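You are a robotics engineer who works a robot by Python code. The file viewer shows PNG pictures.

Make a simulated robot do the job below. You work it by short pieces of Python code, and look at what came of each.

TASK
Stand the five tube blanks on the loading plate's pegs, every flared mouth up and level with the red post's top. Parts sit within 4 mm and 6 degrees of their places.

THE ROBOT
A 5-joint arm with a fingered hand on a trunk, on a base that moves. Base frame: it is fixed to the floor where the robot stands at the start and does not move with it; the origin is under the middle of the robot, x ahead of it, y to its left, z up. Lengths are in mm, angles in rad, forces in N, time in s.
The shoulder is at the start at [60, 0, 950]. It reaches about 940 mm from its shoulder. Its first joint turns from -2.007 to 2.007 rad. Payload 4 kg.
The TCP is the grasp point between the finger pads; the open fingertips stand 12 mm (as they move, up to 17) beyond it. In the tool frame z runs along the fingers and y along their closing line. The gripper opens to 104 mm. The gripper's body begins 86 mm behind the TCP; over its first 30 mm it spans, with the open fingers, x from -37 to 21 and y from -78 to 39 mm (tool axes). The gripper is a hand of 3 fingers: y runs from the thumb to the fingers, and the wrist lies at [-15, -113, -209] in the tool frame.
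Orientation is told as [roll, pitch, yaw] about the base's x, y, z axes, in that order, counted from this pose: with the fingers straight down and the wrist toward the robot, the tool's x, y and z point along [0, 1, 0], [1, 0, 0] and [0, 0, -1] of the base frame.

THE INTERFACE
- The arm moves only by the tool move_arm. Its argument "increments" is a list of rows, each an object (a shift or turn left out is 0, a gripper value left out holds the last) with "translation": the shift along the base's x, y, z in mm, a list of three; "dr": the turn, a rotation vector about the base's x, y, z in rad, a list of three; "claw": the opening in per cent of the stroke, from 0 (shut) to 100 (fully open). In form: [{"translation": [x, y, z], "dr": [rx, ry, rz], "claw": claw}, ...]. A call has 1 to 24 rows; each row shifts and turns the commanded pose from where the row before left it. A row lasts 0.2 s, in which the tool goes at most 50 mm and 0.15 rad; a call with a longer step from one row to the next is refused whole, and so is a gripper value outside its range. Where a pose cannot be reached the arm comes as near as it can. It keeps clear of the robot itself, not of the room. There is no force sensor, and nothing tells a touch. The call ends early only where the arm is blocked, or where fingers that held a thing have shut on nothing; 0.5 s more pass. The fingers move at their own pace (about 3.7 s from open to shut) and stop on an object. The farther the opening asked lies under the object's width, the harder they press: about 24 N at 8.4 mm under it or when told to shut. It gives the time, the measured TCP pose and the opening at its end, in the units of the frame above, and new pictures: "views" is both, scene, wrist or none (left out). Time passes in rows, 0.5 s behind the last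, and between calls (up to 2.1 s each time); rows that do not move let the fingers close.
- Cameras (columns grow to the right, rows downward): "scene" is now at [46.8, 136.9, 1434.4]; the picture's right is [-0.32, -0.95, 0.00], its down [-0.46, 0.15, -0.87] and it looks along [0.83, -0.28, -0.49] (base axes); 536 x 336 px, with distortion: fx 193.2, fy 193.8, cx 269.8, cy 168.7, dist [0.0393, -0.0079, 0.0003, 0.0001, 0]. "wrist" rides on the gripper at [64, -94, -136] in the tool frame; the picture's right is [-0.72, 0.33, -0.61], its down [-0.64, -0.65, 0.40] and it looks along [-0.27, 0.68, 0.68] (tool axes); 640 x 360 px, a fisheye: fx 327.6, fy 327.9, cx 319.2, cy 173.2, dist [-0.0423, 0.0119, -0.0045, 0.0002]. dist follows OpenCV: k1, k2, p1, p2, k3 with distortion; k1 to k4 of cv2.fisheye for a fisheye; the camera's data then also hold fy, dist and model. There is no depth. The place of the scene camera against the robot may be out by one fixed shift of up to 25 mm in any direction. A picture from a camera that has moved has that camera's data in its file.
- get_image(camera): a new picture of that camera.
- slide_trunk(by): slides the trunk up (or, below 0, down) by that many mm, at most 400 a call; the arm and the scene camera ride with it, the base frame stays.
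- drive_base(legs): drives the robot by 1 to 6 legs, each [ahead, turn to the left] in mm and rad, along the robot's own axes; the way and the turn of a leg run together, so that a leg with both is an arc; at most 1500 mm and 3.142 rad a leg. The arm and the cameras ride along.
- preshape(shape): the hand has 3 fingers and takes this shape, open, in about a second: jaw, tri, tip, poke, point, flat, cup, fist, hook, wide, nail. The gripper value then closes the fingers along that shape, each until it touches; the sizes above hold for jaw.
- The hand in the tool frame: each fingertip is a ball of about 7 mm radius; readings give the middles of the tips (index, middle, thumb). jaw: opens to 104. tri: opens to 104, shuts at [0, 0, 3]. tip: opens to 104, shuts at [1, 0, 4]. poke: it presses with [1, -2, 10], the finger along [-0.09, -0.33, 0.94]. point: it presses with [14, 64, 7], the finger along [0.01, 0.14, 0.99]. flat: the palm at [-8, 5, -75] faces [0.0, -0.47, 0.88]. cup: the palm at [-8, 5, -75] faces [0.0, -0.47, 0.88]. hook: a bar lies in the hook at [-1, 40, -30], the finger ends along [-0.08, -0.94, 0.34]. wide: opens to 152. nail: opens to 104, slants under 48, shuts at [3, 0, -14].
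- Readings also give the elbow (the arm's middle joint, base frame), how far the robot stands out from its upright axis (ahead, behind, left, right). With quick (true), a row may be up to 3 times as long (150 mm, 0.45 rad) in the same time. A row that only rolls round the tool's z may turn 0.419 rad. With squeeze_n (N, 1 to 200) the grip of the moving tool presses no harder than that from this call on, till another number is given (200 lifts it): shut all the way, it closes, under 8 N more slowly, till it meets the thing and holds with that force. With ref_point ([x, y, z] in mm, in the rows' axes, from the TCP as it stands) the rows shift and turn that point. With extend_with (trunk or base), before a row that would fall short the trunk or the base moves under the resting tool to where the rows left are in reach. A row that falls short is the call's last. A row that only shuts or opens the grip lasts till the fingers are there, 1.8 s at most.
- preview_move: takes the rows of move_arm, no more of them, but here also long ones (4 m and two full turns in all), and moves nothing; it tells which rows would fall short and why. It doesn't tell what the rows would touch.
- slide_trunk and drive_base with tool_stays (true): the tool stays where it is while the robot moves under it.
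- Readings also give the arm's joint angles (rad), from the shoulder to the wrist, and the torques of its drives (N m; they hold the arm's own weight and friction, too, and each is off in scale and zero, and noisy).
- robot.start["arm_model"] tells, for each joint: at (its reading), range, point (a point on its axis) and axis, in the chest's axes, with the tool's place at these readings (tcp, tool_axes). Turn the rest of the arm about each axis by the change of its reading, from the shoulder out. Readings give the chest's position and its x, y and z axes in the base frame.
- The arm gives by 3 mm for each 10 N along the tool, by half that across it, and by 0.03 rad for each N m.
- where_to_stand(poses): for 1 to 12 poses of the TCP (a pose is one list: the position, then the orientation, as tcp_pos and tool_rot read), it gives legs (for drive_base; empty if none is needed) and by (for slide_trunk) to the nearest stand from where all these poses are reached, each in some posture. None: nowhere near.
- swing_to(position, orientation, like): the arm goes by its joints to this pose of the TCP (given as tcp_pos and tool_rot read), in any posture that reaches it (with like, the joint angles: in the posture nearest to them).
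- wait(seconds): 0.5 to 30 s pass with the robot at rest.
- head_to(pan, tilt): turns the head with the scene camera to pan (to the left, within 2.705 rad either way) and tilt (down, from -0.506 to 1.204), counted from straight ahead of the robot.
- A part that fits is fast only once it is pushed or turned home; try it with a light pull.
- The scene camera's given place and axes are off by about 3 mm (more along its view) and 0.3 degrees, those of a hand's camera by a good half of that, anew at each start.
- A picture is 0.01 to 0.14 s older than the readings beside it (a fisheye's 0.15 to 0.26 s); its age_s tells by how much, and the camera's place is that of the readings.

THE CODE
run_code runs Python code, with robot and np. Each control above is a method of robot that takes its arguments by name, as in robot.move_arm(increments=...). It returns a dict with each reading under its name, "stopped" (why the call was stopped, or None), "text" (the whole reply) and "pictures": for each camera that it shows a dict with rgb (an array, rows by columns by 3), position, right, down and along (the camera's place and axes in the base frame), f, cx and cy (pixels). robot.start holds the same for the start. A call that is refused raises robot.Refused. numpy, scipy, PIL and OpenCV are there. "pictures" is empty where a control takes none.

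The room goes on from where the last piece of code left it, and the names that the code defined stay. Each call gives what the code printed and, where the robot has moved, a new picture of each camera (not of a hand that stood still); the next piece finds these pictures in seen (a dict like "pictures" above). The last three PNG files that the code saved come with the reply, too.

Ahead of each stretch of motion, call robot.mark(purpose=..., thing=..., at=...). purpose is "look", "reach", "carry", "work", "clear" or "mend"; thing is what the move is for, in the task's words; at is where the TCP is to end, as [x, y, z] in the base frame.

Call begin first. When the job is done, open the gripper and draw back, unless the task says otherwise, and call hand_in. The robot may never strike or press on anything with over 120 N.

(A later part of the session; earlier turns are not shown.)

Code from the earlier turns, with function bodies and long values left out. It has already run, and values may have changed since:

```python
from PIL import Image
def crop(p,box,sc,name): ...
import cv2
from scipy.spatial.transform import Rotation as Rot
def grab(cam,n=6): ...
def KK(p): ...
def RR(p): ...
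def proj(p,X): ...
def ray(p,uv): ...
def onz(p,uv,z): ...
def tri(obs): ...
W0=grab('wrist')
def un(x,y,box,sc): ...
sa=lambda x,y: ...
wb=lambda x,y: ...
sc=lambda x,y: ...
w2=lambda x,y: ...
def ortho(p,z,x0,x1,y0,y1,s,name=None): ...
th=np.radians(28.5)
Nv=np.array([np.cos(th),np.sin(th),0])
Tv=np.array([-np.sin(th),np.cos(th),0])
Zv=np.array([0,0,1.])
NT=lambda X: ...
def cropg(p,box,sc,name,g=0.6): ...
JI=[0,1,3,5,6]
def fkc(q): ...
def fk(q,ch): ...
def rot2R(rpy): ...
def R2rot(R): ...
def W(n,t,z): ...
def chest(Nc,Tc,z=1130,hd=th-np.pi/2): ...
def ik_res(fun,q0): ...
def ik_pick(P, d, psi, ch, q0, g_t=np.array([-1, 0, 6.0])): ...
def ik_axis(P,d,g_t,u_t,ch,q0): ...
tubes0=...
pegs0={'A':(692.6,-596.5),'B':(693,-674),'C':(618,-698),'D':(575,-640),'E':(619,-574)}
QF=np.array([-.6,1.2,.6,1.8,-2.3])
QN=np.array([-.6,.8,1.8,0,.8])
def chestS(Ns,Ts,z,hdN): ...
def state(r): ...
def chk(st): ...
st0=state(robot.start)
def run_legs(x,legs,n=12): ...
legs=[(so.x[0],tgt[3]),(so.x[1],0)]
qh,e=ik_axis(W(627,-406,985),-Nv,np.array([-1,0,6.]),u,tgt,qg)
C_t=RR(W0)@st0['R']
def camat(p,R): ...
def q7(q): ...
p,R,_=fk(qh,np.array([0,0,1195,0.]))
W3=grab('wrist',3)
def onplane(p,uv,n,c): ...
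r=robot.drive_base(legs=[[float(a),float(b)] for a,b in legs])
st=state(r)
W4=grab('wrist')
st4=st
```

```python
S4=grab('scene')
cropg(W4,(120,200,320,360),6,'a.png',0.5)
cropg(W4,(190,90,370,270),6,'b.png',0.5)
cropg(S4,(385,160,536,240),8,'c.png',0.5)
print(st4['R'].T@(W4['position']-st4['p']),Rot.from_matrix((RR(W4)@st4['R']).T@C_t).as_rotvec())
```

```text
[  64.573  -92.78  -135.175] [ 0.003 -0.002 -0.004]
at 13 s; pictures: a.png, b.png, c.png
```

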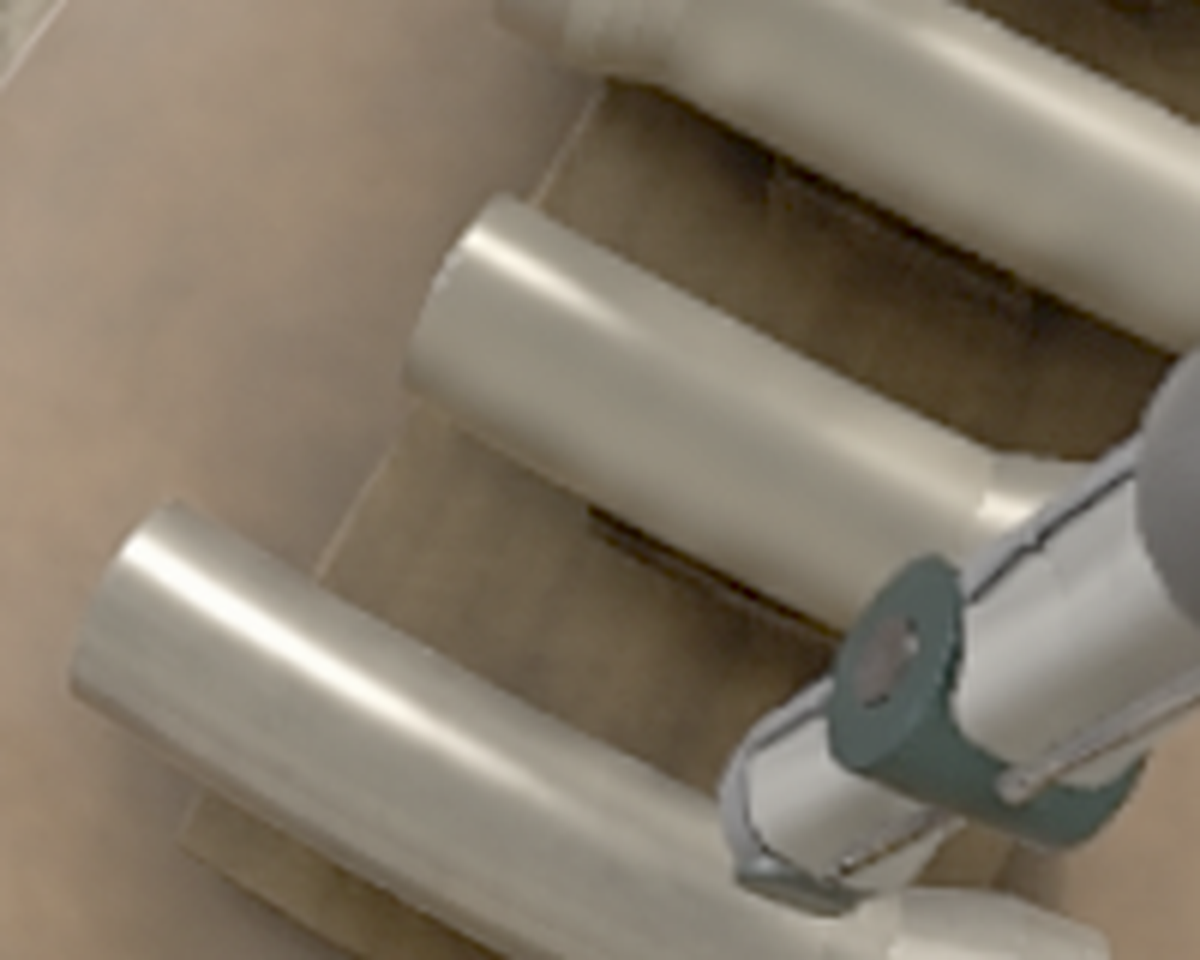

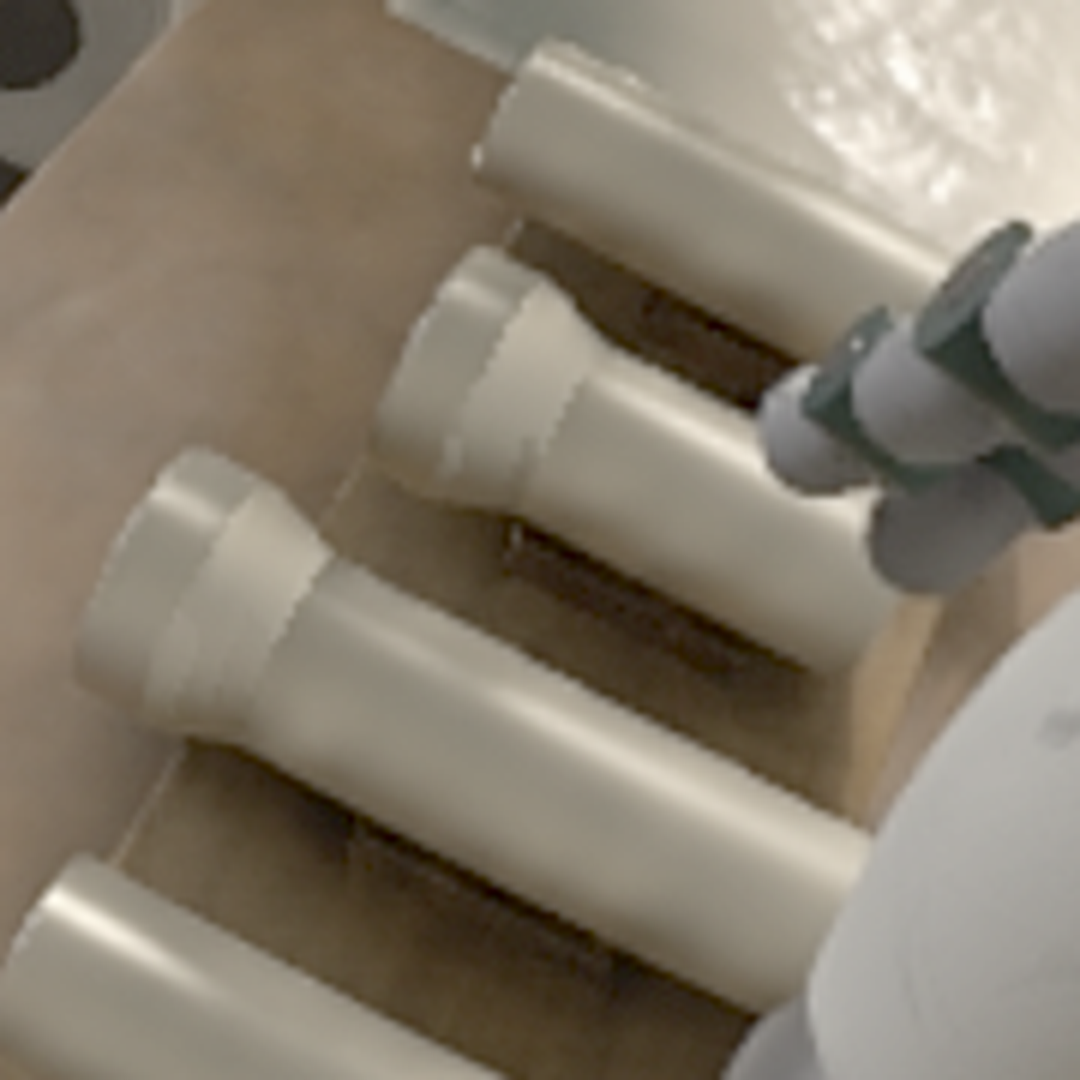

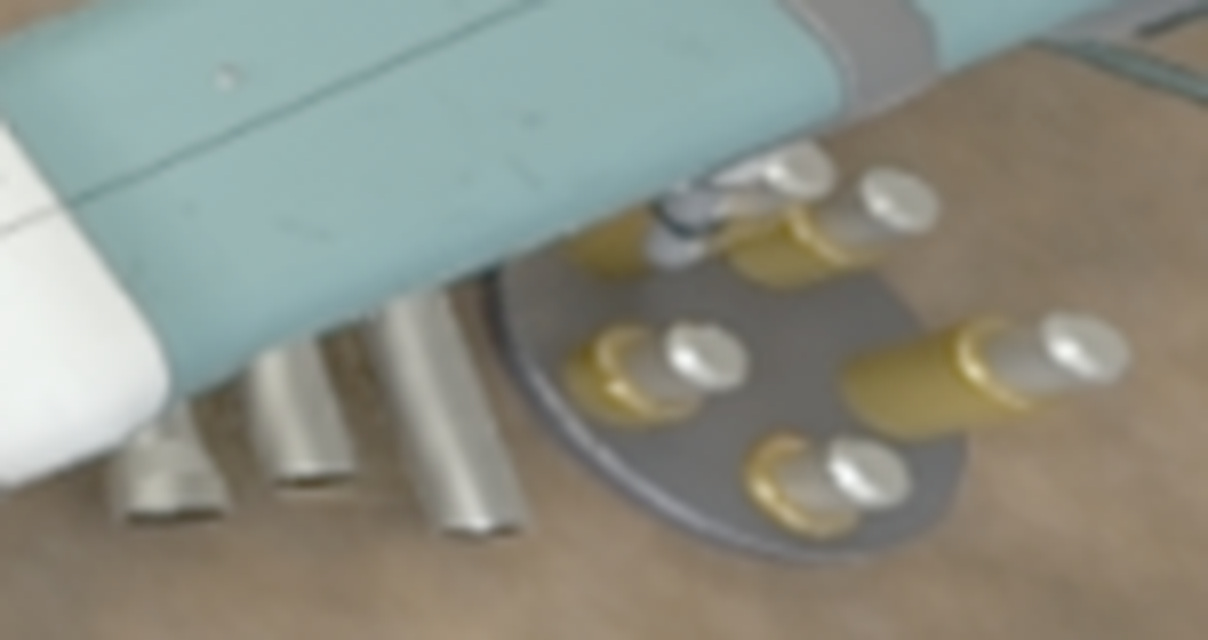

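```python
from scipy.ndimage import map_coordinates, gaussian_filter1d
from PIL import ImageDraw
c_t=np.array([64.4,-93.7,-136.0]); C_t=Rot.from_matrix(C_t).as_matrix()
PAR={'R':17.,'Rf':22.,'c1':26.,'c2':12.,'rp':14.,'chr':3.,'chh':4.,'hp':36.,'rc':19.,'zpl':838.,'bias':0.}
for k in range(6): PAR['cam%d'%k]=0.
for n,(a,b,sg,L,pg) in tubes0.items():
    PAR.update({n+'N':a+sg*(L/2+4),n+'T':b,n+'z':855.,n+'a':0.,n+'e':0.,n+'L':float(L)})
for n,z in zip('ABCDE',(944,911,929,876,894)):
    PAR.update({n+'N':float(pegs0[n][0]),n+'T':float(pegs0[n][1]),n+'z':float(z)})
PAR.update({'PN':755.,'PT':-635.,'Pz':1014.,'Pr':6.})
VIEWS={}
def add_view(name,pic,st,objs,mask=None,pose=None):
    Rc=Rot.from_matrix(RR(pic).T@C_t); pc=pic['position']
    if pose is None:
        R=Rot.from_matrix([Rc.as_matrix(),st['R']]).mean().as_matrix(); p=(st['p']+pc-R@c_t)/2
    else: p,R=pose
    VIEWS[name]=dict(pic=pic,st=st,p=p,R=R,objs=list(objs),mask=mask,name=name,img=pic['rgb'].astype(float))
    for k in range(6): PAR[name+'_%d'%k]=0.
def vpose(v,P):
    d=np.array([P[v['name']+'_%d'%k] for k in range(6)])
    R=Rot.from_rotvec(d[3:]*1e-3).as_matrix()@v['R']
    m=c_t/2
    return v['p']+v['R']@m+d[:3]-R@m,R
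def vcam(v,P):
    p,R=vpose(v,P);e=np.array([P['cam%d'%k] for k in range(6)])
    c=dict(v['pic']);c['position']=p+R@(c_t+e[:3]);M=C_t@Rot.from_rotvec(e[3:]*1e-3).as_matrix().T@R.T;c['right'],c['down'],c['along']=M;c['tool']=(p,R)
    return c
def tprof(P,L): return np.array([[0,P['R']],[L-P['c1'],P['R']],[L-P['c2'],P['Rf']],[L,P['Rf']]])
def held(n,P):
    ph,yw=P[n+'phi']*np.pi/180,P[n+'yw']*np.pi/180
    u=np.array([np.cos(ph)*np.cos(yw),np.sin(yw),np.sin(ph)*np.cos(yw)]);vv=np.array([-np.sin(ph),0,np.cos(ph)])
    return np.array([0,P[n+'y'],0])+vv*P[n+'v']+u*P[n+'s'],u
def obj(n,P,c=None):
    if n[0]=='t':
        sg=tubes0[n[:2]][2];d=-sg*Nv+np.radians(P[n+'a'])*Tv*(-sg)+np.radians(P[n+'e'])*Zv
        return W(P[n+'N'],P[n+'T'],P[n+'z']),d/np.linalg.norm(d),tprof(P,P[n[:2]+'L']),[0,1,2],[0,3]
    if n[0]=='h':
        e,u=held(n,P);p,R=c['tool'];return p+R@e,-R@u,tprof(P,P['t'+n[1]+'L']),[0,1,2],[0]
    if n[0]=='s':
        d=Zv+np.radians(P[n+'a'])*Nv+np.radians(P[n+'e'])*Tv
        return W(P[n+'N'],P[n+'T'],P[n+'z']),d/np.linalg.norm(d),tprof(P,P['t'+n[1]+'L']),[0,1,2],[0,3]
    if n[0]=='P': return W(P[n+'N'],P[n+'T'],P[n+'z']),-Zv,np.array([[0,P['Pr']],[28,P['Pr']],[28.01,4.5],[170,4.5]]),[0],[0]
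    return W(P[n+'N'],P[n+'T'],P[n+'z']),-Zv,np.array([[0,P['rp']-P['chr']],[P['chh'],P['rp']],[P['hp'],P['rp']],[P['hp']+.01,P['rc']],[P[n+'z']-P['zpl'],P['rc']]]),[1,3],[0,1,3,4]
def cpts(o,C,spec):
    # spec rows: kind(0 side,1 rim), index, frac/angle, side
    O,d,pr=o[:3];cp=C-O;ca=cp@d;e1=cp-ca*d;D=np.linalg.norm(e1);e1=e1/D;e2=np.cross(d,e1)
    kd,i,f,sd=spec.T;i=i.astype(int);j=np.minimum(i+1,len(pr)-1);ff=np.where(kd==0,f,0)
    s=pr[i,0]+ff*(pr[j,0]-pr[i,0]);r=pr[i,1]+ff*(pr[j,1]-pr[i,1]);k=(pr[j,1]-pr[i,1])/np.maximum(pr[j,0]-pr[i,0],1e-6)
    cg=(r+k*(ca-s))/D
    g=np.where(kd==0,sd*np.arccos(np.clip(cg,-1,1)),f)
    e=np.cos(g)[:,None]*e1+np.sin(g)[:,None]*e2
    X=O+s[:,None]*d+r[:,None]*e
    Tn=np.where((kd==0)[:,None],d+k[:,None]*e,np.cross(d,e))
    return X,Tn,(kd==1)|(abs(cg)<.97)
def inside(o,X,sh=0.15):
    O,d,pr=o[:3];v=X-O;s=v@d;r=np.sqrt(np.maximum((v*v).sum(-1)-s*s,0))
    return (s>pr[0,0]+sh)&(s<pr[-1,0]-sh)&(r<np.interp(s,pr[:,0],pr[:,1])-sh)
def mkspec(o,C):
    pr=o[2];sp=[];st=max(np.linalg.norm(C-o[0])/327*2.5,1.5)
    for i in o[3]:
        ln=pr[i+1,0]-pr[i,0];m=max(int(ln/st),1)
        for f in (np.arange(m)+.5)/m: sp+=[[0,i,f,1],[0,i,f,-1]]
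    for i in o[4]:
        m=int(2*np.pi*pr[i,1]/st*1.3)
        for g in np.arange(m)*2*np.pi/m: sp.append([1,i,g,0])
    return np.array(sp,float)
def contour(v,n,P):
    c=vcam(v,P);C=c['position'];o=obj(n,P,c);sp=mkspec(o,C);X,Tn,ok=cpts(o,C,sp)
    dr=C-X;dist=np.linalg.norm(dr,axis=1);dr/=dist[:,None]
    ts=np.r_[np.arange(.5,10,.5),np.arange(10,260,2.)];Q=X[:,None]+ts[None,:,None]*dr[:,None]
    for m in v['objs']: ok&=~(inside(obj(m,P,c),Q,0.1 if m==n else -1.5)&(ts[None]<dist[:,None])).any(1)
    uv=proj(c,X);t=proj(c,X+Tn*.1)-uv;t/=np.linalg.norm(t,axis=1)[:,None]+1e-12;nn=np.c_[t[:,1],-t[:,0]]
    # outward side: which side of the contour misses the object
    m3=np.cross(dr,Tn);m3/=np.linalg.norm(m3,axis=1)[:,None]+1e-12
    t2=np.arange(-60,60,.25);hit=[inside(o,(X+sg*m3*.8)[:,None]+t2[None,:,None]*dr[:,None],0).any(1) for sg in (1,-1)]
    ok&=hit[0]!=hit[1] if n[0] not in 'ABCDE' else ((hit[0]!=hit[1])|(sp[:,0]==0))
    sg=np.where(hit[0]&~hit[1],-1,1);both=hit[0]&hit[1]
    rad=X-o[0]-((X-o[0])@o[1])[:,None]*o[1];sg=np.where(both,np.sign((rad*m3).sum(1)),sg)
    nn*=np.sign(((proj(c,X+m3*sg[:,None])-uv)*nn).sum(1))[:,None]
    ok&=(uv[:,0]>4)&(uv[:,0]<635)&(uv[:,1]>4)&(uv[:,1]<355)&(np.hypot(uv[:,0]-319,uv[:,1]-173)<332)
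    if v['mask'] is not None:
        ok&=~v['mask'][np.clip(uv[:,1].round().astype(int),0,359),np.clip(uv[:,0].round().astype(int),0,639)]
    return sp[ok],uv[ok],nn[ok]
def measure(v,n,P,w):
    sp,uv,nn=contour(v,n,P)
    if len(sp)==0: return None
    ts=np.arange(-w-1.5,w+1.51,.25);tt=np.c_[-nn[:,1],nn[:,0]];pr=0
    for a in (-1,0,1):
        Q=uv[:,None]+ts[None,:,None]*nn[:,None]+a*tt[:,None]
        pr=pr+np.stack([map_coordinates(v['img'][...,k],[Q[...,1],Q[...,0]],order=1,mode='nearest') for k in range(3)],-1)/3
    g=gaussian_filter1d(pr,2.0,axis=1,order=1,mode='nearest')*4
    gm=np.sqrt((g**2*[.6,.8,1.6]).sum(-1)/3)
    sc_=gm*np.exp(-.5*(ts/w)**2)
    pk=(gm>=np.roll(gm,1,1))&(gm>np.roll(gm,-1,1))&(abs(ts)<=w)
    i=np.clip(np.argmax(sc_*pk,1),1,len(ts)-2);k=np.arange(len(i))
    a,b,c=gm[k,i-1],gm[k,i],gm[k,i+1];off=ts[i]+.25*.5*(a-c)/np.minimum(a-2*b+c,-1e-9)
    ok=pk[k,i]&(b>4)
    if not ok.any(): return None
    return dict(v=v,n=n,sp=sp[ok],uv=(uv+off[:,None]*nn)[ok],nn=nn[ok],w=np.minimum(b[ok]/14,1))
def mres(m,P,c=None):
    c=c or vcam(m['v'],P);X=cpts(obj(m['n'],P,c),c['position'],m['sp'])[0]
    return ((proj(c,X)-m['uv'])*m['nn']).sum(1)+P['bias']
def priors(P,free):
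    r=[]
    for k in free:
        if k.startswith('cam'): r.append(P[k]/(1.7 if int(k[3])<3 else 2.8))
        elif '_' in k: r.append(P[k]/(0.5 if int(k[-1])<3 else 1.4))
        elif k=='bias': r.append(P[k]/.2)
        elif k[0]=='t' and k[-1]=='e': r.append(P[k]/.5)
        else: r.append((P[k]-PAR[k])/30)
    return r
EXTRA=lambda P:[]
def fit(views,free,ws=(4,2.5,1.5),only=None,sig=.8,verbose=True):
    for w in ws:
        ms=[measure(VIEWS[v],n,PAR,w) for v in views for n in VIEWS[v]['objs'] if only is None or n in only];ms=[m for m in ms if m]
        def blocks(P,sel=None):
            cs={};out={}
            for i,m in enumerate(ms):
                if sel is not None and i not in sel: continue
                nm=m['v']['name']
                if nm not in cs: cs[nm]=vcam(m['v'],P)
                out[i]=mres(m,P,cs[nm])
            return out
        def dep(k):
            if '_' in k: return {i for i,m in enumerate(ms) if m['v']['name']==k.rsplit('_',1)[0]}
            if k in GLOB or k.startswith('cam') or k[-1]=='L': return set(range(len(ms)))
            return {i for i,m in enumerate(ms) if k.startswith(m['n'])}
        ofs=np.cumsum([0]+[len(m['w']) for m in ms]);ww=np.concatenate([m['w'] for m in ms])
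        P=dict(PAR)
        for it in range(3):
            b0=blocks(P);r0=np.concatenate([b0[i] for i in range(len(ms))]);p0=np.array(priors(P,free)+EXTRA(P))
            J=np.zeros((len(r0),len(free)));Jp=np.zeros((len(p0),len(free)))
            for j,k in enumerate(free):
                Q=dict(P);Q[k]+=.01
                for i,b in blocks(Q,dep(k)).items(): J[ofs[i]:ofs[i+1],j]=(b-b0[i])/.01
                Jp[:,j]=(np.array(priors(Q,free)+EXTRA(Q))-p0)/.01
            dx=np.zeros(len(free))
            for _ in range(8):
                rr=r0+J@dx;wt=ww/sig/np.sqrt(1+(rr/(.25*w))**2)
                A=np.r_[J*wt[:,None],Jp];H=A.T@A;dx=-np.linalg.solve(H,A.T@np.r_[r0*wt,p0])
            for j,k in enumerate(free): P[k]+=dx[j]
        PAR.update(P)
    sd=np.sqrt(np.diag(np.linalg.inv(H)))
    if verbose:
        print('n',len(r0),'mad',np.median(abs(rr)).round(3));print(' '.join('%s=%.2f(%.2f)'%(k,PAR[k],s) for k,s in zip(free,sd) if '_' not in k))
        for v in views:
            if v+'_0' in free: print(v,np.array([PAR[v+'_%d'%k] for k in range(6)]).round(1),end='; ')
        print()
    return ms
GLOB=['R','Rf','c1','c2','rp','chr','chh','hp','rc','zpl','bias','Pr']
def show(vn,box,s,name,g=.7,ms=None):
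    v=VIEWS[vn];a=(255*(v['pic']['rgb']/255.)**g).astype(np.uint8)
    im=Image.fromarray(a).crop(box);im=im.resize((int(im.width*s),int(im.height*s)),Image.BICUBIC);d=ImageDraw.Draw(im)
    def dots(uv,col):
        for x,y in (uv-box[:2]+.5)*s-.5: d.ellipse([x-1,y-1,x+1,y+1],fill=col)
    for n in v['objs']: dots(contour(v,n,PAR)[1],(0,255,0))
    for m in ms or []:
        if m['v'] is v: dots(m['uv'],(255,0,0))
    im.save(name)
def polymask(polys,s=2,dil=3):
    im=Image.new('L',(640,360));d=ImageDraw.Draw(im)
    for p in polys: d.polygon([(x/s,y/s) for x,y in p],fill=1)
    return cv2.dilate(np.array(im),np.ones((2*dil+1,2*dil+1),np.uint8))>0
M_open=polymask([[(480,655),(520,620),(535,590),(560,588),(618,545),(650,510),(670,445),(720,375),(670,378),(665,348),(635,335),(635,310),(715,253),(795,225),(815,198),(900,200),(1170,330),(1280,290),(1280,720),(1030,720),(940,630),(890,520),(720,615),(640,620),(615,680),(560,685),(510,706),(485,695)]])
ALL=['t1','t2','t3','t4','t5']+list('ABCDEP')
add_view('W0',W0,st0,ALL,M_open)
st3=dict(p=np.array([47.5,-503.3,991.4]),R=rot2R([0.31,0.071,1.189]));add_view('W3',W3,st3,ALL[:5],M_open)
add_view('W4',W4,st4,ALL[:5],M_open)
show('W0',(0,0,220,230),4.5,'a.png');show('W3',(450,40,580,160),7,'b.png');show('W4',(110,80,380,360),4,'c.png')
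```

```text
at 13 s; pictures: a.png, b.png, c.png
```

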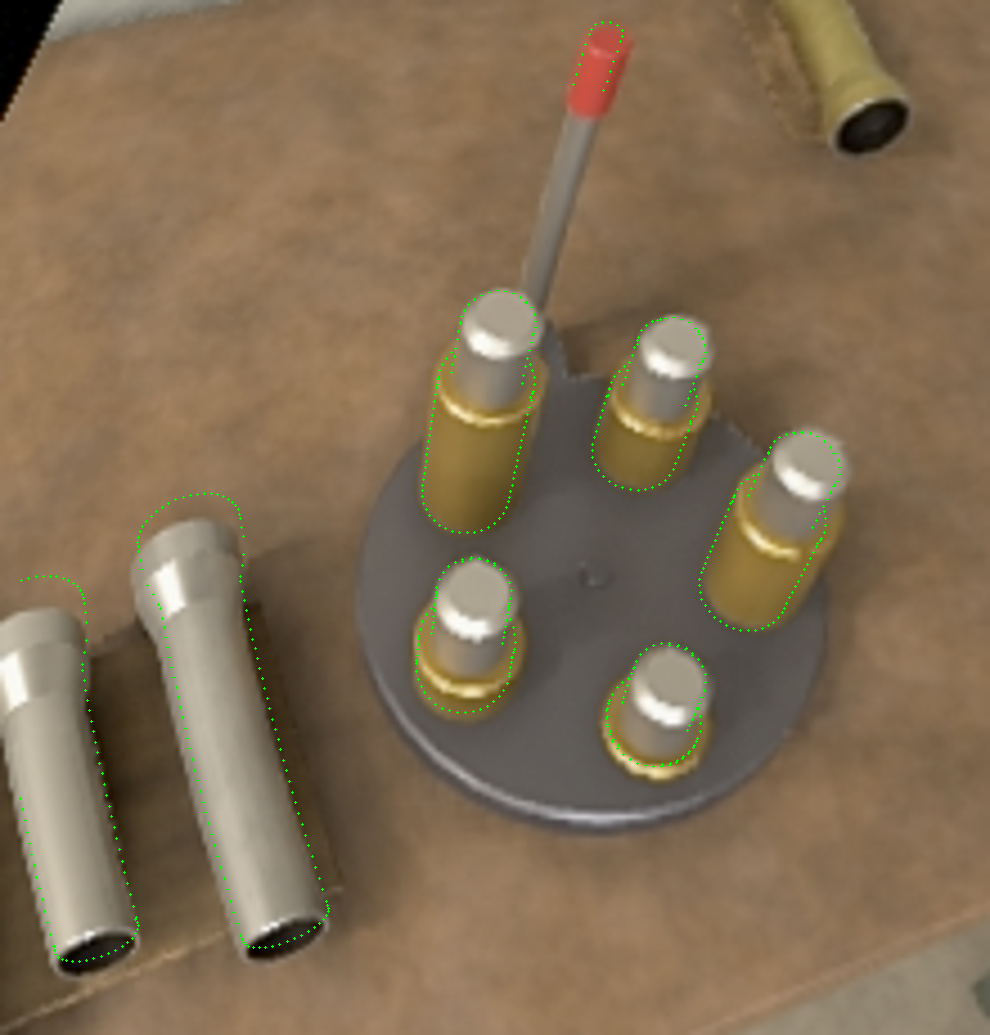

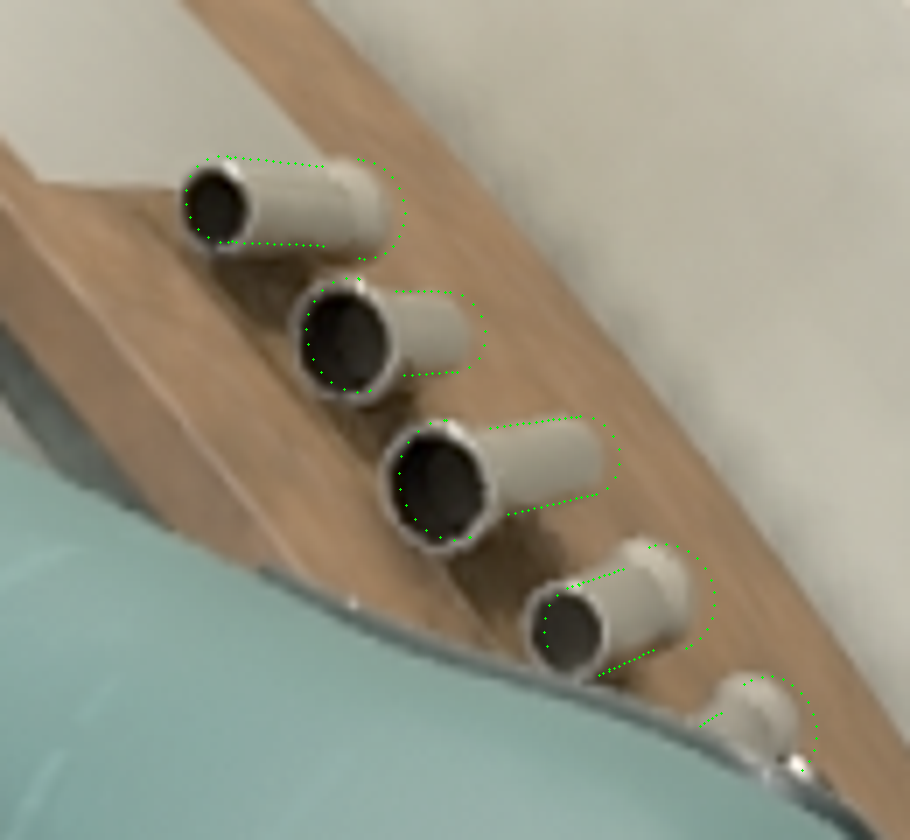

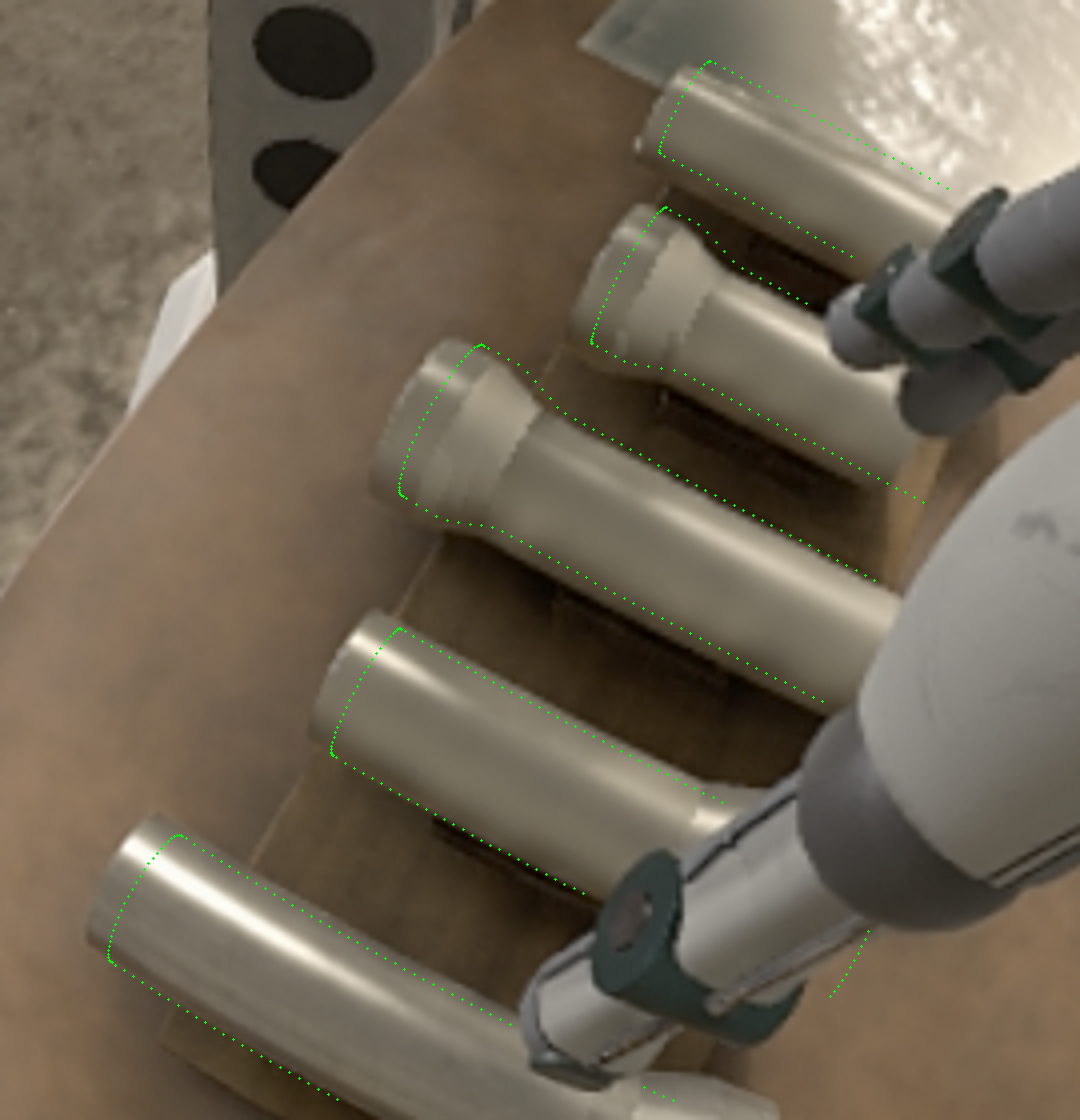

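```python
def measure(v,n,P,w):
    sp,uv,nn=contour(v,n,P)
    if len(sp)==0: return None
    ts=np.arange(-w-1.5,w+1.51,.25);tt=np.c_[-nn[:,1],nn[:,0]];pr=0
    for a in (-1,0,1):
        Q=uv[:,None]+ts[None,:,None]*nn[:,None]+a*tt[:,None]
        pr=pr+np.stack([map_coordinates(v['img'][...,k],[Q[...,1],Q[...,0]],order=1,mode='nearest') for k in range(3)],-1)/3
    g=gaussian_filter1d(pr,2.0,axis=1,order=1,mode='nearest')*4
    gm=np.sqrt((g**2*[.6,.8,1.6]).sum(-1)/3)
    if n[0]=='t': gm=np.maximum(-(g*[.1,.3,.6]).sum(-1),0)
    sc_=gm*np.exp(-.5*(ts/w)**2)
    pk=(gm>=np.roll(gm,1,1))&(gm>np.roll(gm,-1,1))&(abs(ts)<=w)
    i=np.clip(np.argmax(sc_*pk,1),1,len(ts)-2);k=np.arange(len(i))
    a,b,c=gm[k,i-1],gm[k,i],gm[k,i+1];off=ts[i]+.25*.5*(a-c)/np.minimum(a-2*b+c,-1e-9)
    ok=pk[k,i]&(b>4)
    if not ok.any(): return None
    return dict(v=v,n=n,sp=sp[ok],uv=(uv+off[:,None]*nn)[ok],nn=nn[ok],w=np.minimum(b[ok]/14,1))
TB=ALL[:5]
for n in TB:
    sg=tubes0[n][2];PAR[n+'L']-=5;PAR[n+'N']-=5 if sg<0 else 11
PAR['R']=18;PAR['Rf']=23.5;PAR['c1']=27
def EXTRA(P):
    z=np.array([P[n+'z'] for n in TB]);L=np.array([P[n+'L'] for n in ('t2','t4','t1','t5','t3')])
    return list((z-z.mean())/.4)+list(np.diff(L,2)/3)
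vp=lambda vs:[v+'_%d'%k for v in vs for k in range(6)]
CAM=['cam%d'%k for k in range(6)]
tp=lambda ns:[n+k for n in ns for k in 'NTzaeL']
vs=['W0','W3','W4']
ms=fit(vs,tp(TB)+['R','Rf','c1','c2','bias']+CAM+vp(vs),ws=(4,3,2,1.5),only=TB)
show('W0',(0,100,120,230),7,'a.png',ms=ms);show('W3',(450,40,580,160),7,'b.png',ms=ms);show('W4',(110,80,380,360),4,'c.png',ms=ms)
```

```text
n 719 mad 0.133
t1N=540.89(0.94) t1T=-193.25(1.50) t1z=849.37(2.33) t1a=0.50(0.89) t1e=-0.08(0.42) t1L=133.21(1.68) t2N=657.27(2.37) t2T=-262.60(1.21) t2z=849.46(2.30) t2a=0.54(0.55) t2e=-0.06(0.43) t2L=101.26(2.24) t3N=702.57(3.25) t3T=-332.33(1.04) t3z=849.47(2.31) t3a=0.71(0.28) t3e=0.01(0.33) t3L=167.77(3.16) t4N=555.86(0.74) t4T=-404.45(0.70) t4z=849.38(2.30) t4a=0.71(0.27) t4e=-0.15(0.41) t4L=116.89(1.01) t5N=536.99(0.75) t5T=-474.98(0.62) t5z=849.39(2.32) t5a=0.56(0.19) t5e=-0.00(0.37) t5L=150.31(1.12) R=18.19(0.17) Rf=23.73(0.30) c1=30.18(1.21) c2=14.55(1.37) bias=-0.03(0.11) cam0=-1.89(1.08) cam1=-0.33(0.80) cam2=-0.39(1.66) cam3=0.26(1.93) cam4=-1.19(1.85) cam5=1.23(1.67)
W0 [-0.1 -0.   0.1  0.1  0.2  0.1]; W3 [ 0.1 -0.  -0.  -0.2 -0.1 -0.3]; W4 [ 0.   0.  -0.1  0.1  0.1 -0.1];
at 13 s; pictures: a.png, b.png, c.png
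```

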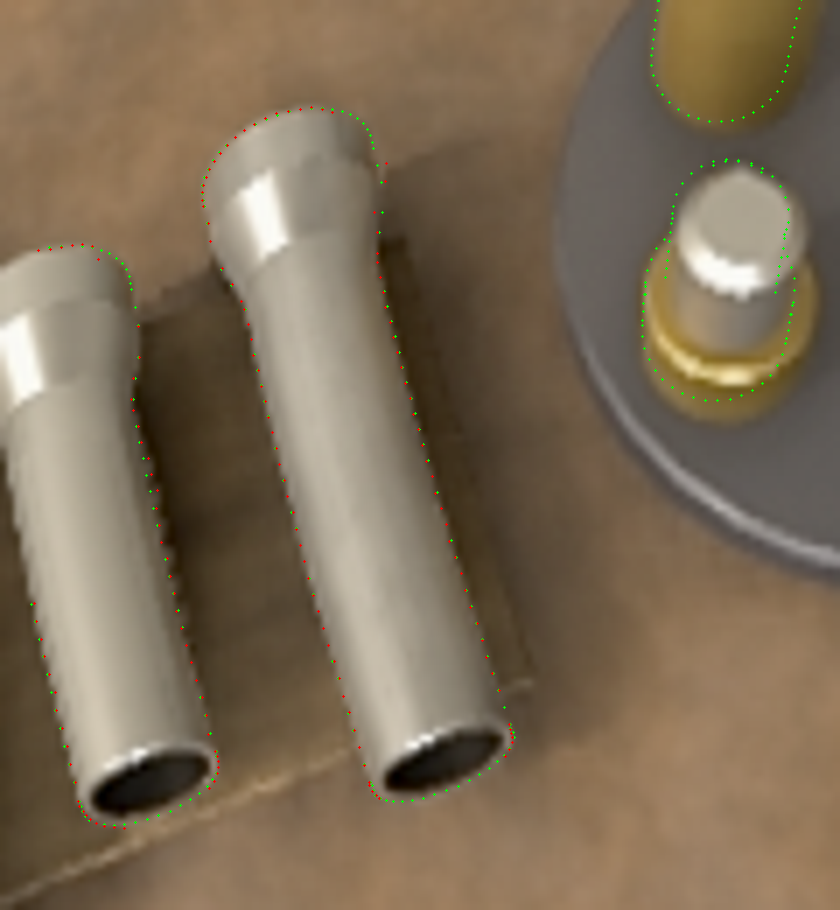

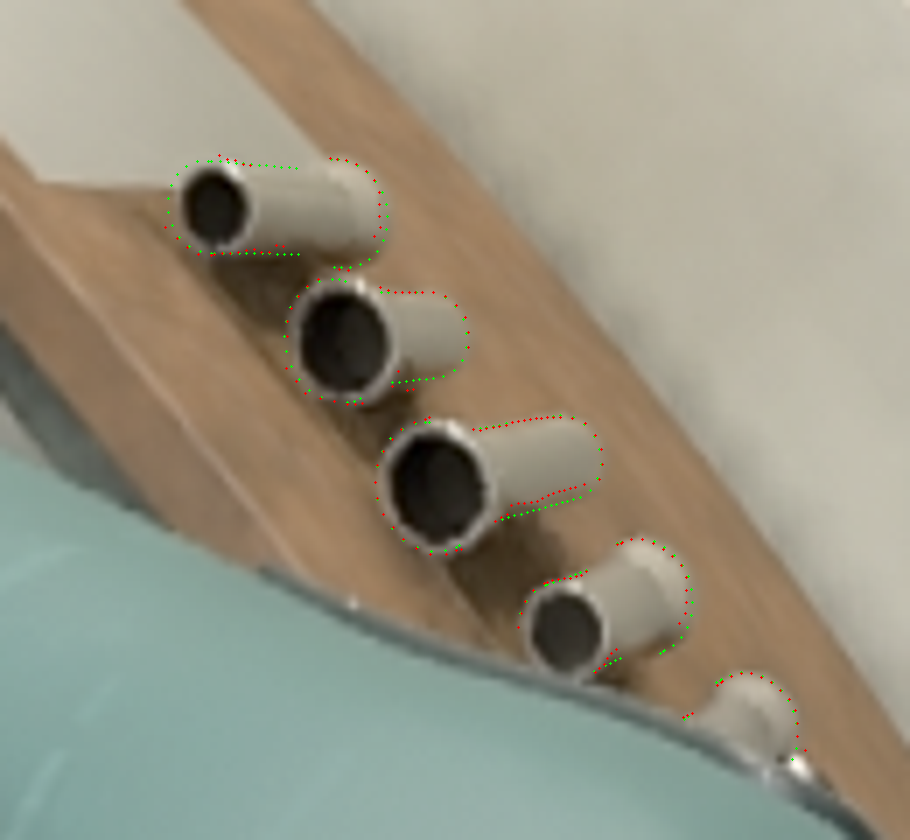

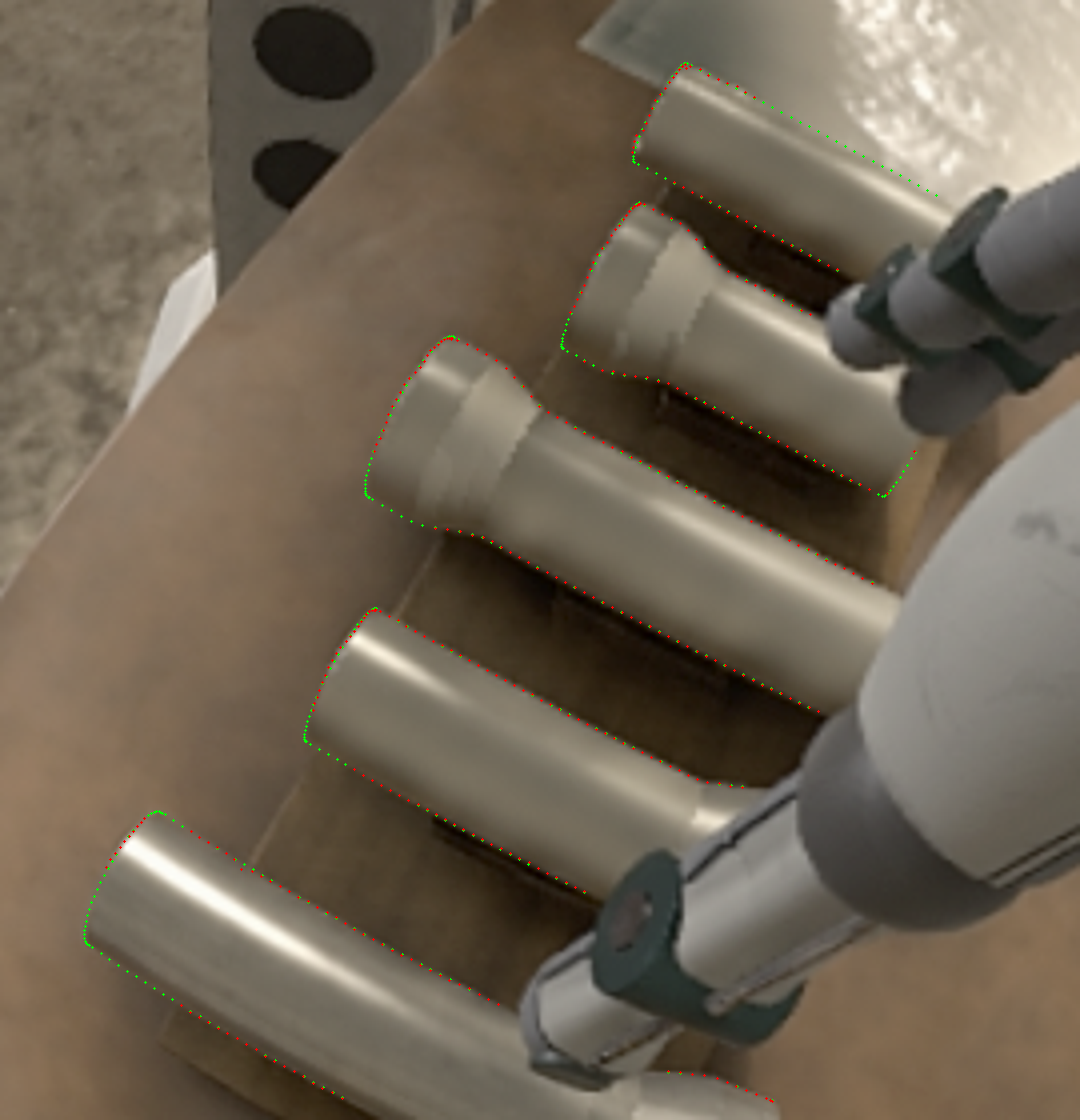

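```python
CH=np.array([329.4,226.0,1195.3,0.871]); qc=qh.copy(); LOG=[]
def rows_from(qs,claws=None):
    rows=[];p0,R0_,_=fk(qc,CH)
    for i,q in enumerate(qs):
        p,R,_=fk(q,CH);row=dict(translation=(p-p0).tolist(),dr=Rot.from_matrix(R@R0_.T).as_rotvec().tolist())
        if claws is not None and claws[i] is not None: row['claw']=float(claws[i])
        rows.append(row);p0,R0_=p,R
    return rows
def retime(qd,v=40,w=.13,nmin=2,ramp=3):
    # qd: dense joint path from qc ; returns rows' joint aims with soft start and stop
    qd=np.array(qd);F=[fk(q,CH) for q in qd]
    ds=np.array([max(np.linalg.norm(b[0]-a[0])/v,Rot.from_matrix(b[1]@a[1].T).magnitude()/w,abs(q2-q1).max()/.2,1e-9) for a,b,q1,q2 in zip(F,F[1:],qd,qd[1:])])
    S=np.r_[0,np.cumsum(ds)];n=nmin
    while True:
        i=np.arange(n);pf=np.minimum(1,np.minimum(i+1,n-i)/ramp)
        if pf.sum()>=S[-1]: break
        n+=1
    s=np.cumsum(pf)/pf.sum()*S[-1]
    return np.stack([np.interp(s,S,qd[:,k]) for k in range(5)],1)
def axis_path(P0,P1,d0,d1,g,u,q0,n=12):
    out=[];q=q0
    for f in np.linspace(0,1,n+1)[1:]:
        d=d0*(1-f)+d1*f;q,e=ik_axis(P0*(1-f)+P1*f,d/np.linalg.norm(d),g,u,CH,q);assert e<.5,(f,e,q);out.append(q)
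    return out
def line_to(P1,d1,g,u,q0=None,n=10):
    q0=qc if q0 is None else q0;p,R,_=fk(q0,CH);return axis_path(p+R@g,P1,R@u,d1,g,u,q0,n)
def go(qs,claws=None,**kw):
    global qc,st,r
    for a in range(0,len(qs),24):
        rows=rows_from(qs[a:a+24],None if claws is None else claws[a:a+24])
        r=robot.move_arm(increments=rows,**kw);st=state(r);qc=np.array(qs[a:a+24][-1])
        if r['stopped'] or abs(st['q']-qc).max()>.05:
            print('!!',r['text']);raise RuntimeError('stopped')
    p,R,_=fk(qc,CH);LOG.append(st)
    print('t',r['clock'],'n',len(qs),'NT',NT(st['p']).round(1),'err',NT(st['p']-p).round(1),Rot.from_matrix(st['R']@R.T).as_rotvec().round(3),'dq',(st['q']-qc).round(3),'gap',st['gap'],st['tips'].tolist(),'tq',st['tq'])
    ex=[l for l in r['text'].split('\n') if l.split(':')[0] not in robot.start]
    if ex: print(ex)
def tube_grasp(n,psi,g,off=3):
    O,d,pr=obj(n,PAR)[:3];P=O+d*(PAR[n+'L']/2+off)
    q,e,u=ik_pick(P,-d,np.radians(psi),CH,(QF if tubes0[n][2]<0 else QN)+[2,0,0,0,0],g);assert e<.1,e
    return P,-d,u,q
g=np.array([-1,0,7.])
Pg,dg,ug,qg=tube_grasp('t4',3,g);print(NT(Pg),ug,qg)
qs=retime([qc]+line_to(Pg+[0,0,45],dg,g,ug),v=25)
cl=[52]*len(qs)
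print(robot.preview_move(increments=rows_from(qs,cl))['text'])
robot.mark(purpose="reach",thing="117 mm tube blank",at=fk(qg,CH)[0].round().tolist())
go(qs,cl)
W5=grab('wrist');st5=st;cropg(W5,(0,0,640,360),2,'a.png',.8)
```

```text
[ 617.298 -403.684  849.22 ] [0.959 0.    0.285] [ 1.544  1.235  1.085  1.473 -2.648]
every row is in reach
fingertips at the last pose, as now bent (base frame): [[702.0, -12.0, 896.0], [716.0, -4.0, 891.0], [764.0, -112.0, 902.0]]
t 14.5 n 6 NT [ 617.  -402.   901.1] err [-1.3  1.3 -0.1] [-0.006 -0.001 -0.003] dq [-0.001 -0.007  0.014 -0.013  0.006] gap 53.0 [[5.9, 34.3, 3.8], [-10.9, 34.1, 4.2], [-0.1, -35.1, 2.3]] tq [  2.05 -26.53  -5.09   0.61   0.14]
["joints allow a turn about the tool's z of: [0.0, 0.0]"]
at 14 s; pictures: scene, wrist, a.png
```

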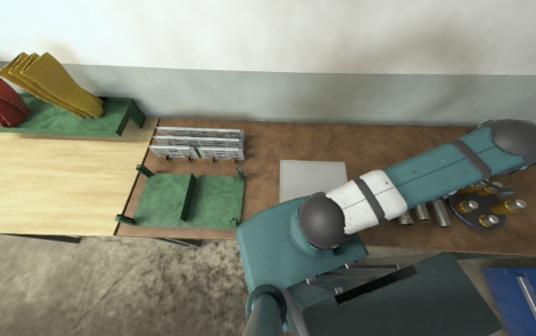

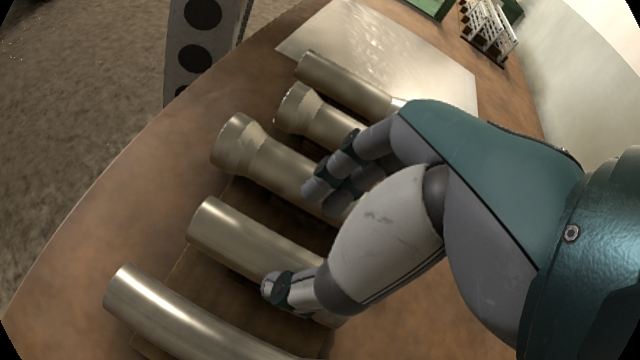

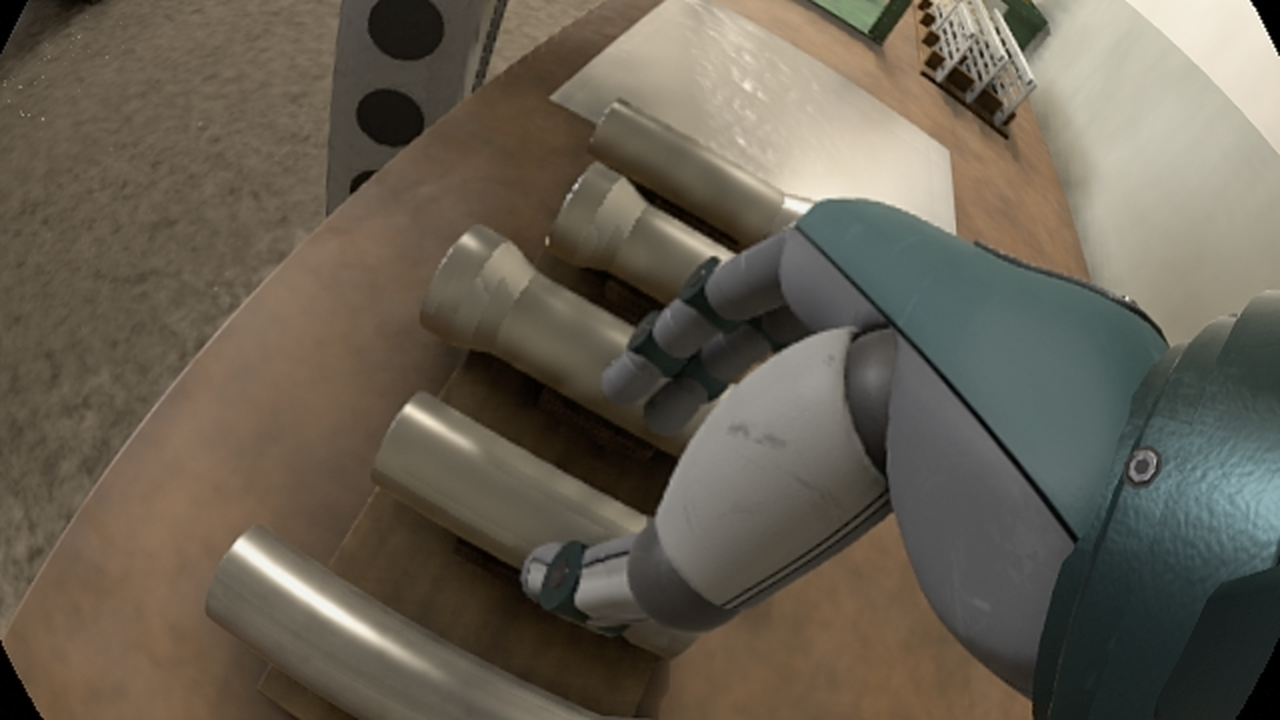

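```python
M_mid=polymask([[(520,570),(535,543),(590,540),(650,518),(675,450),(700,410),(670,437),(643,425),(640,405),(603,398),(603,370),(635,320),(710,255),(795,225),(815,198),(900,200),(1170,330),(1280,290),(1280,720),(1030,720),(940,630),(890,520),(720,625),(690,633),(620,637),(560,618),(525,597)]])
add_view('W5',W5,st5,TB,M_mid)
vs=['W0','W3','W4','W5']
ms=fit(vs,tp(TB)+['R','Rf','c1','c2','bias']+CAM+vp(vs),ws=(3,2,1.5),only=TB)
show('W5',(90,40,420,360),3.5,'c.png',ms=ms)
def toolcam(P=PAR):
    e=np.array([P['cam%d'%k] for k in range(6)]);c=dict(W0);c['position']=c_t+e[:3];c['right'],c['down'],c['along']=C_t@Rot.from_rotvec(e[3:]*1e-3).as_matrix().T;return c
tc=toolcam()
for nm,q,x in [('IP',(560,578),8),('MCP',(680,560),-1),('DIP',(645,332),13),('PIP',(700,278),15),('IPopen',(538,622),8),('DIPopen',(663,300),13),('PIPopen',(703,272),15)]: print(nm,onplane(tc,w2(*q),[1,0,0],x))
im=Image.fromarray((255*(W5['rgb']/255.)**.7).astype(np.uint8)).crop((240,120,400,330)).resize((800,1050),Image.BICUBIC);d=ImageDraw.Draw(im)
for t in st5['tips']:
    dr=t-tc['position'];dr/=np.linalg.norm(dr);e1=np.cross(dr,[1,0,0]);e1/=np.linalg.norm(e1);e2=np.cross(dr,e1)
    for a in np.arange(0,6.28,.15):
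        x,y=(proj(tc,t+7.5*(np.cos(a)*e1+np.sin(a)*e2))[0]-[240,120]+.5)*5-.5;d.ellipse([x-1,y-1,x+1,y+1],fill=(0,255,0))
im.save('a.png')
cW4,cW5,cW0=[vcam(VIEWS[k],PAR) for k in ('W4','W5','W0')]
X,e=tri([(cW4,un(183,838,(120,200),6)),(cW5,w2(259,687)),(cW0,un(532,683,(0,100),7))]);print('board corner',NT(X),e)
```

```text
n 1150 mad 0.139
t1N=540.82(0.84) t1T=-192.59(1.45) t1z=850.60(2.12) t1a=-3.64(0.89) t1e=-0.04(0.43) t1L=132.28(1.41) t2N=656.58(2.32) t2T=-263.13(1.12) t2z=850.71(2.09) t2a=0.39(0.48) t2e=-0.19(0.37) t2L=101.25(2.22) t3N=702.36(3.14) t3T=-332.75(0.98) t3z=850.70(2.11) t3a=0.60(0.26) t3e=-0.10(0.27) t3L=168.12(3.08) t4N=555.43(0.67) t4T=-404.62(0.65) t4z=850.62(2.08) t4a=0.69(0.23) t4e=-0.04(0.38) t4L=116.42(0.90) t5N=536.41(0.70) t5T=-474.97(0.56) t5z=850.64(2.11) t5a=0.58(0.15) t5e=-0.02(0.36) t5L=150.09(1.02) R=18.18(0.13) Rf=23.66(0.21) c1=30.26(0.76) c2=14.72(0.92) bias=-0.06(0.09) cam0=-2.18(1.00) cam1=-0.64(0.74) cam2=-0.31(1.66) cam3=-0.62(1.80) cam4=-0.68(1.80) cam5=0.82(1.62)
W0 [-0.1 -0.   0.   0.   0.3  0.1]; W3 [ 0.1 -0.   0.  -0.1 -0.5 -0.3]; W4 [-0.5 -0.1  0.2  0.   1.   0.1]; W5 [ 0.5  0.2 -0.3 -0.  -0.4 -0.1]; 
IP [  8.    -42.211 -18.223]
MCP [ -1.    -37.028 -44.548]
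DIP [ 13.     37.483 -11.945]
PIP [ 15.     42.736 -35.447]
IPopen [  8.    -53.236 -17.553]
DIPopen [ 13.     51.527 -13.492]
PIPopen [ 15.     45.401 -35.659]
board corner [ 556.263 -503.248  822.451] [array([-0.5,  0.2]), array([0.43, 0.05]), array([-0.17,  0.03])]
at 14 s; pictures: c.png, a.png
```

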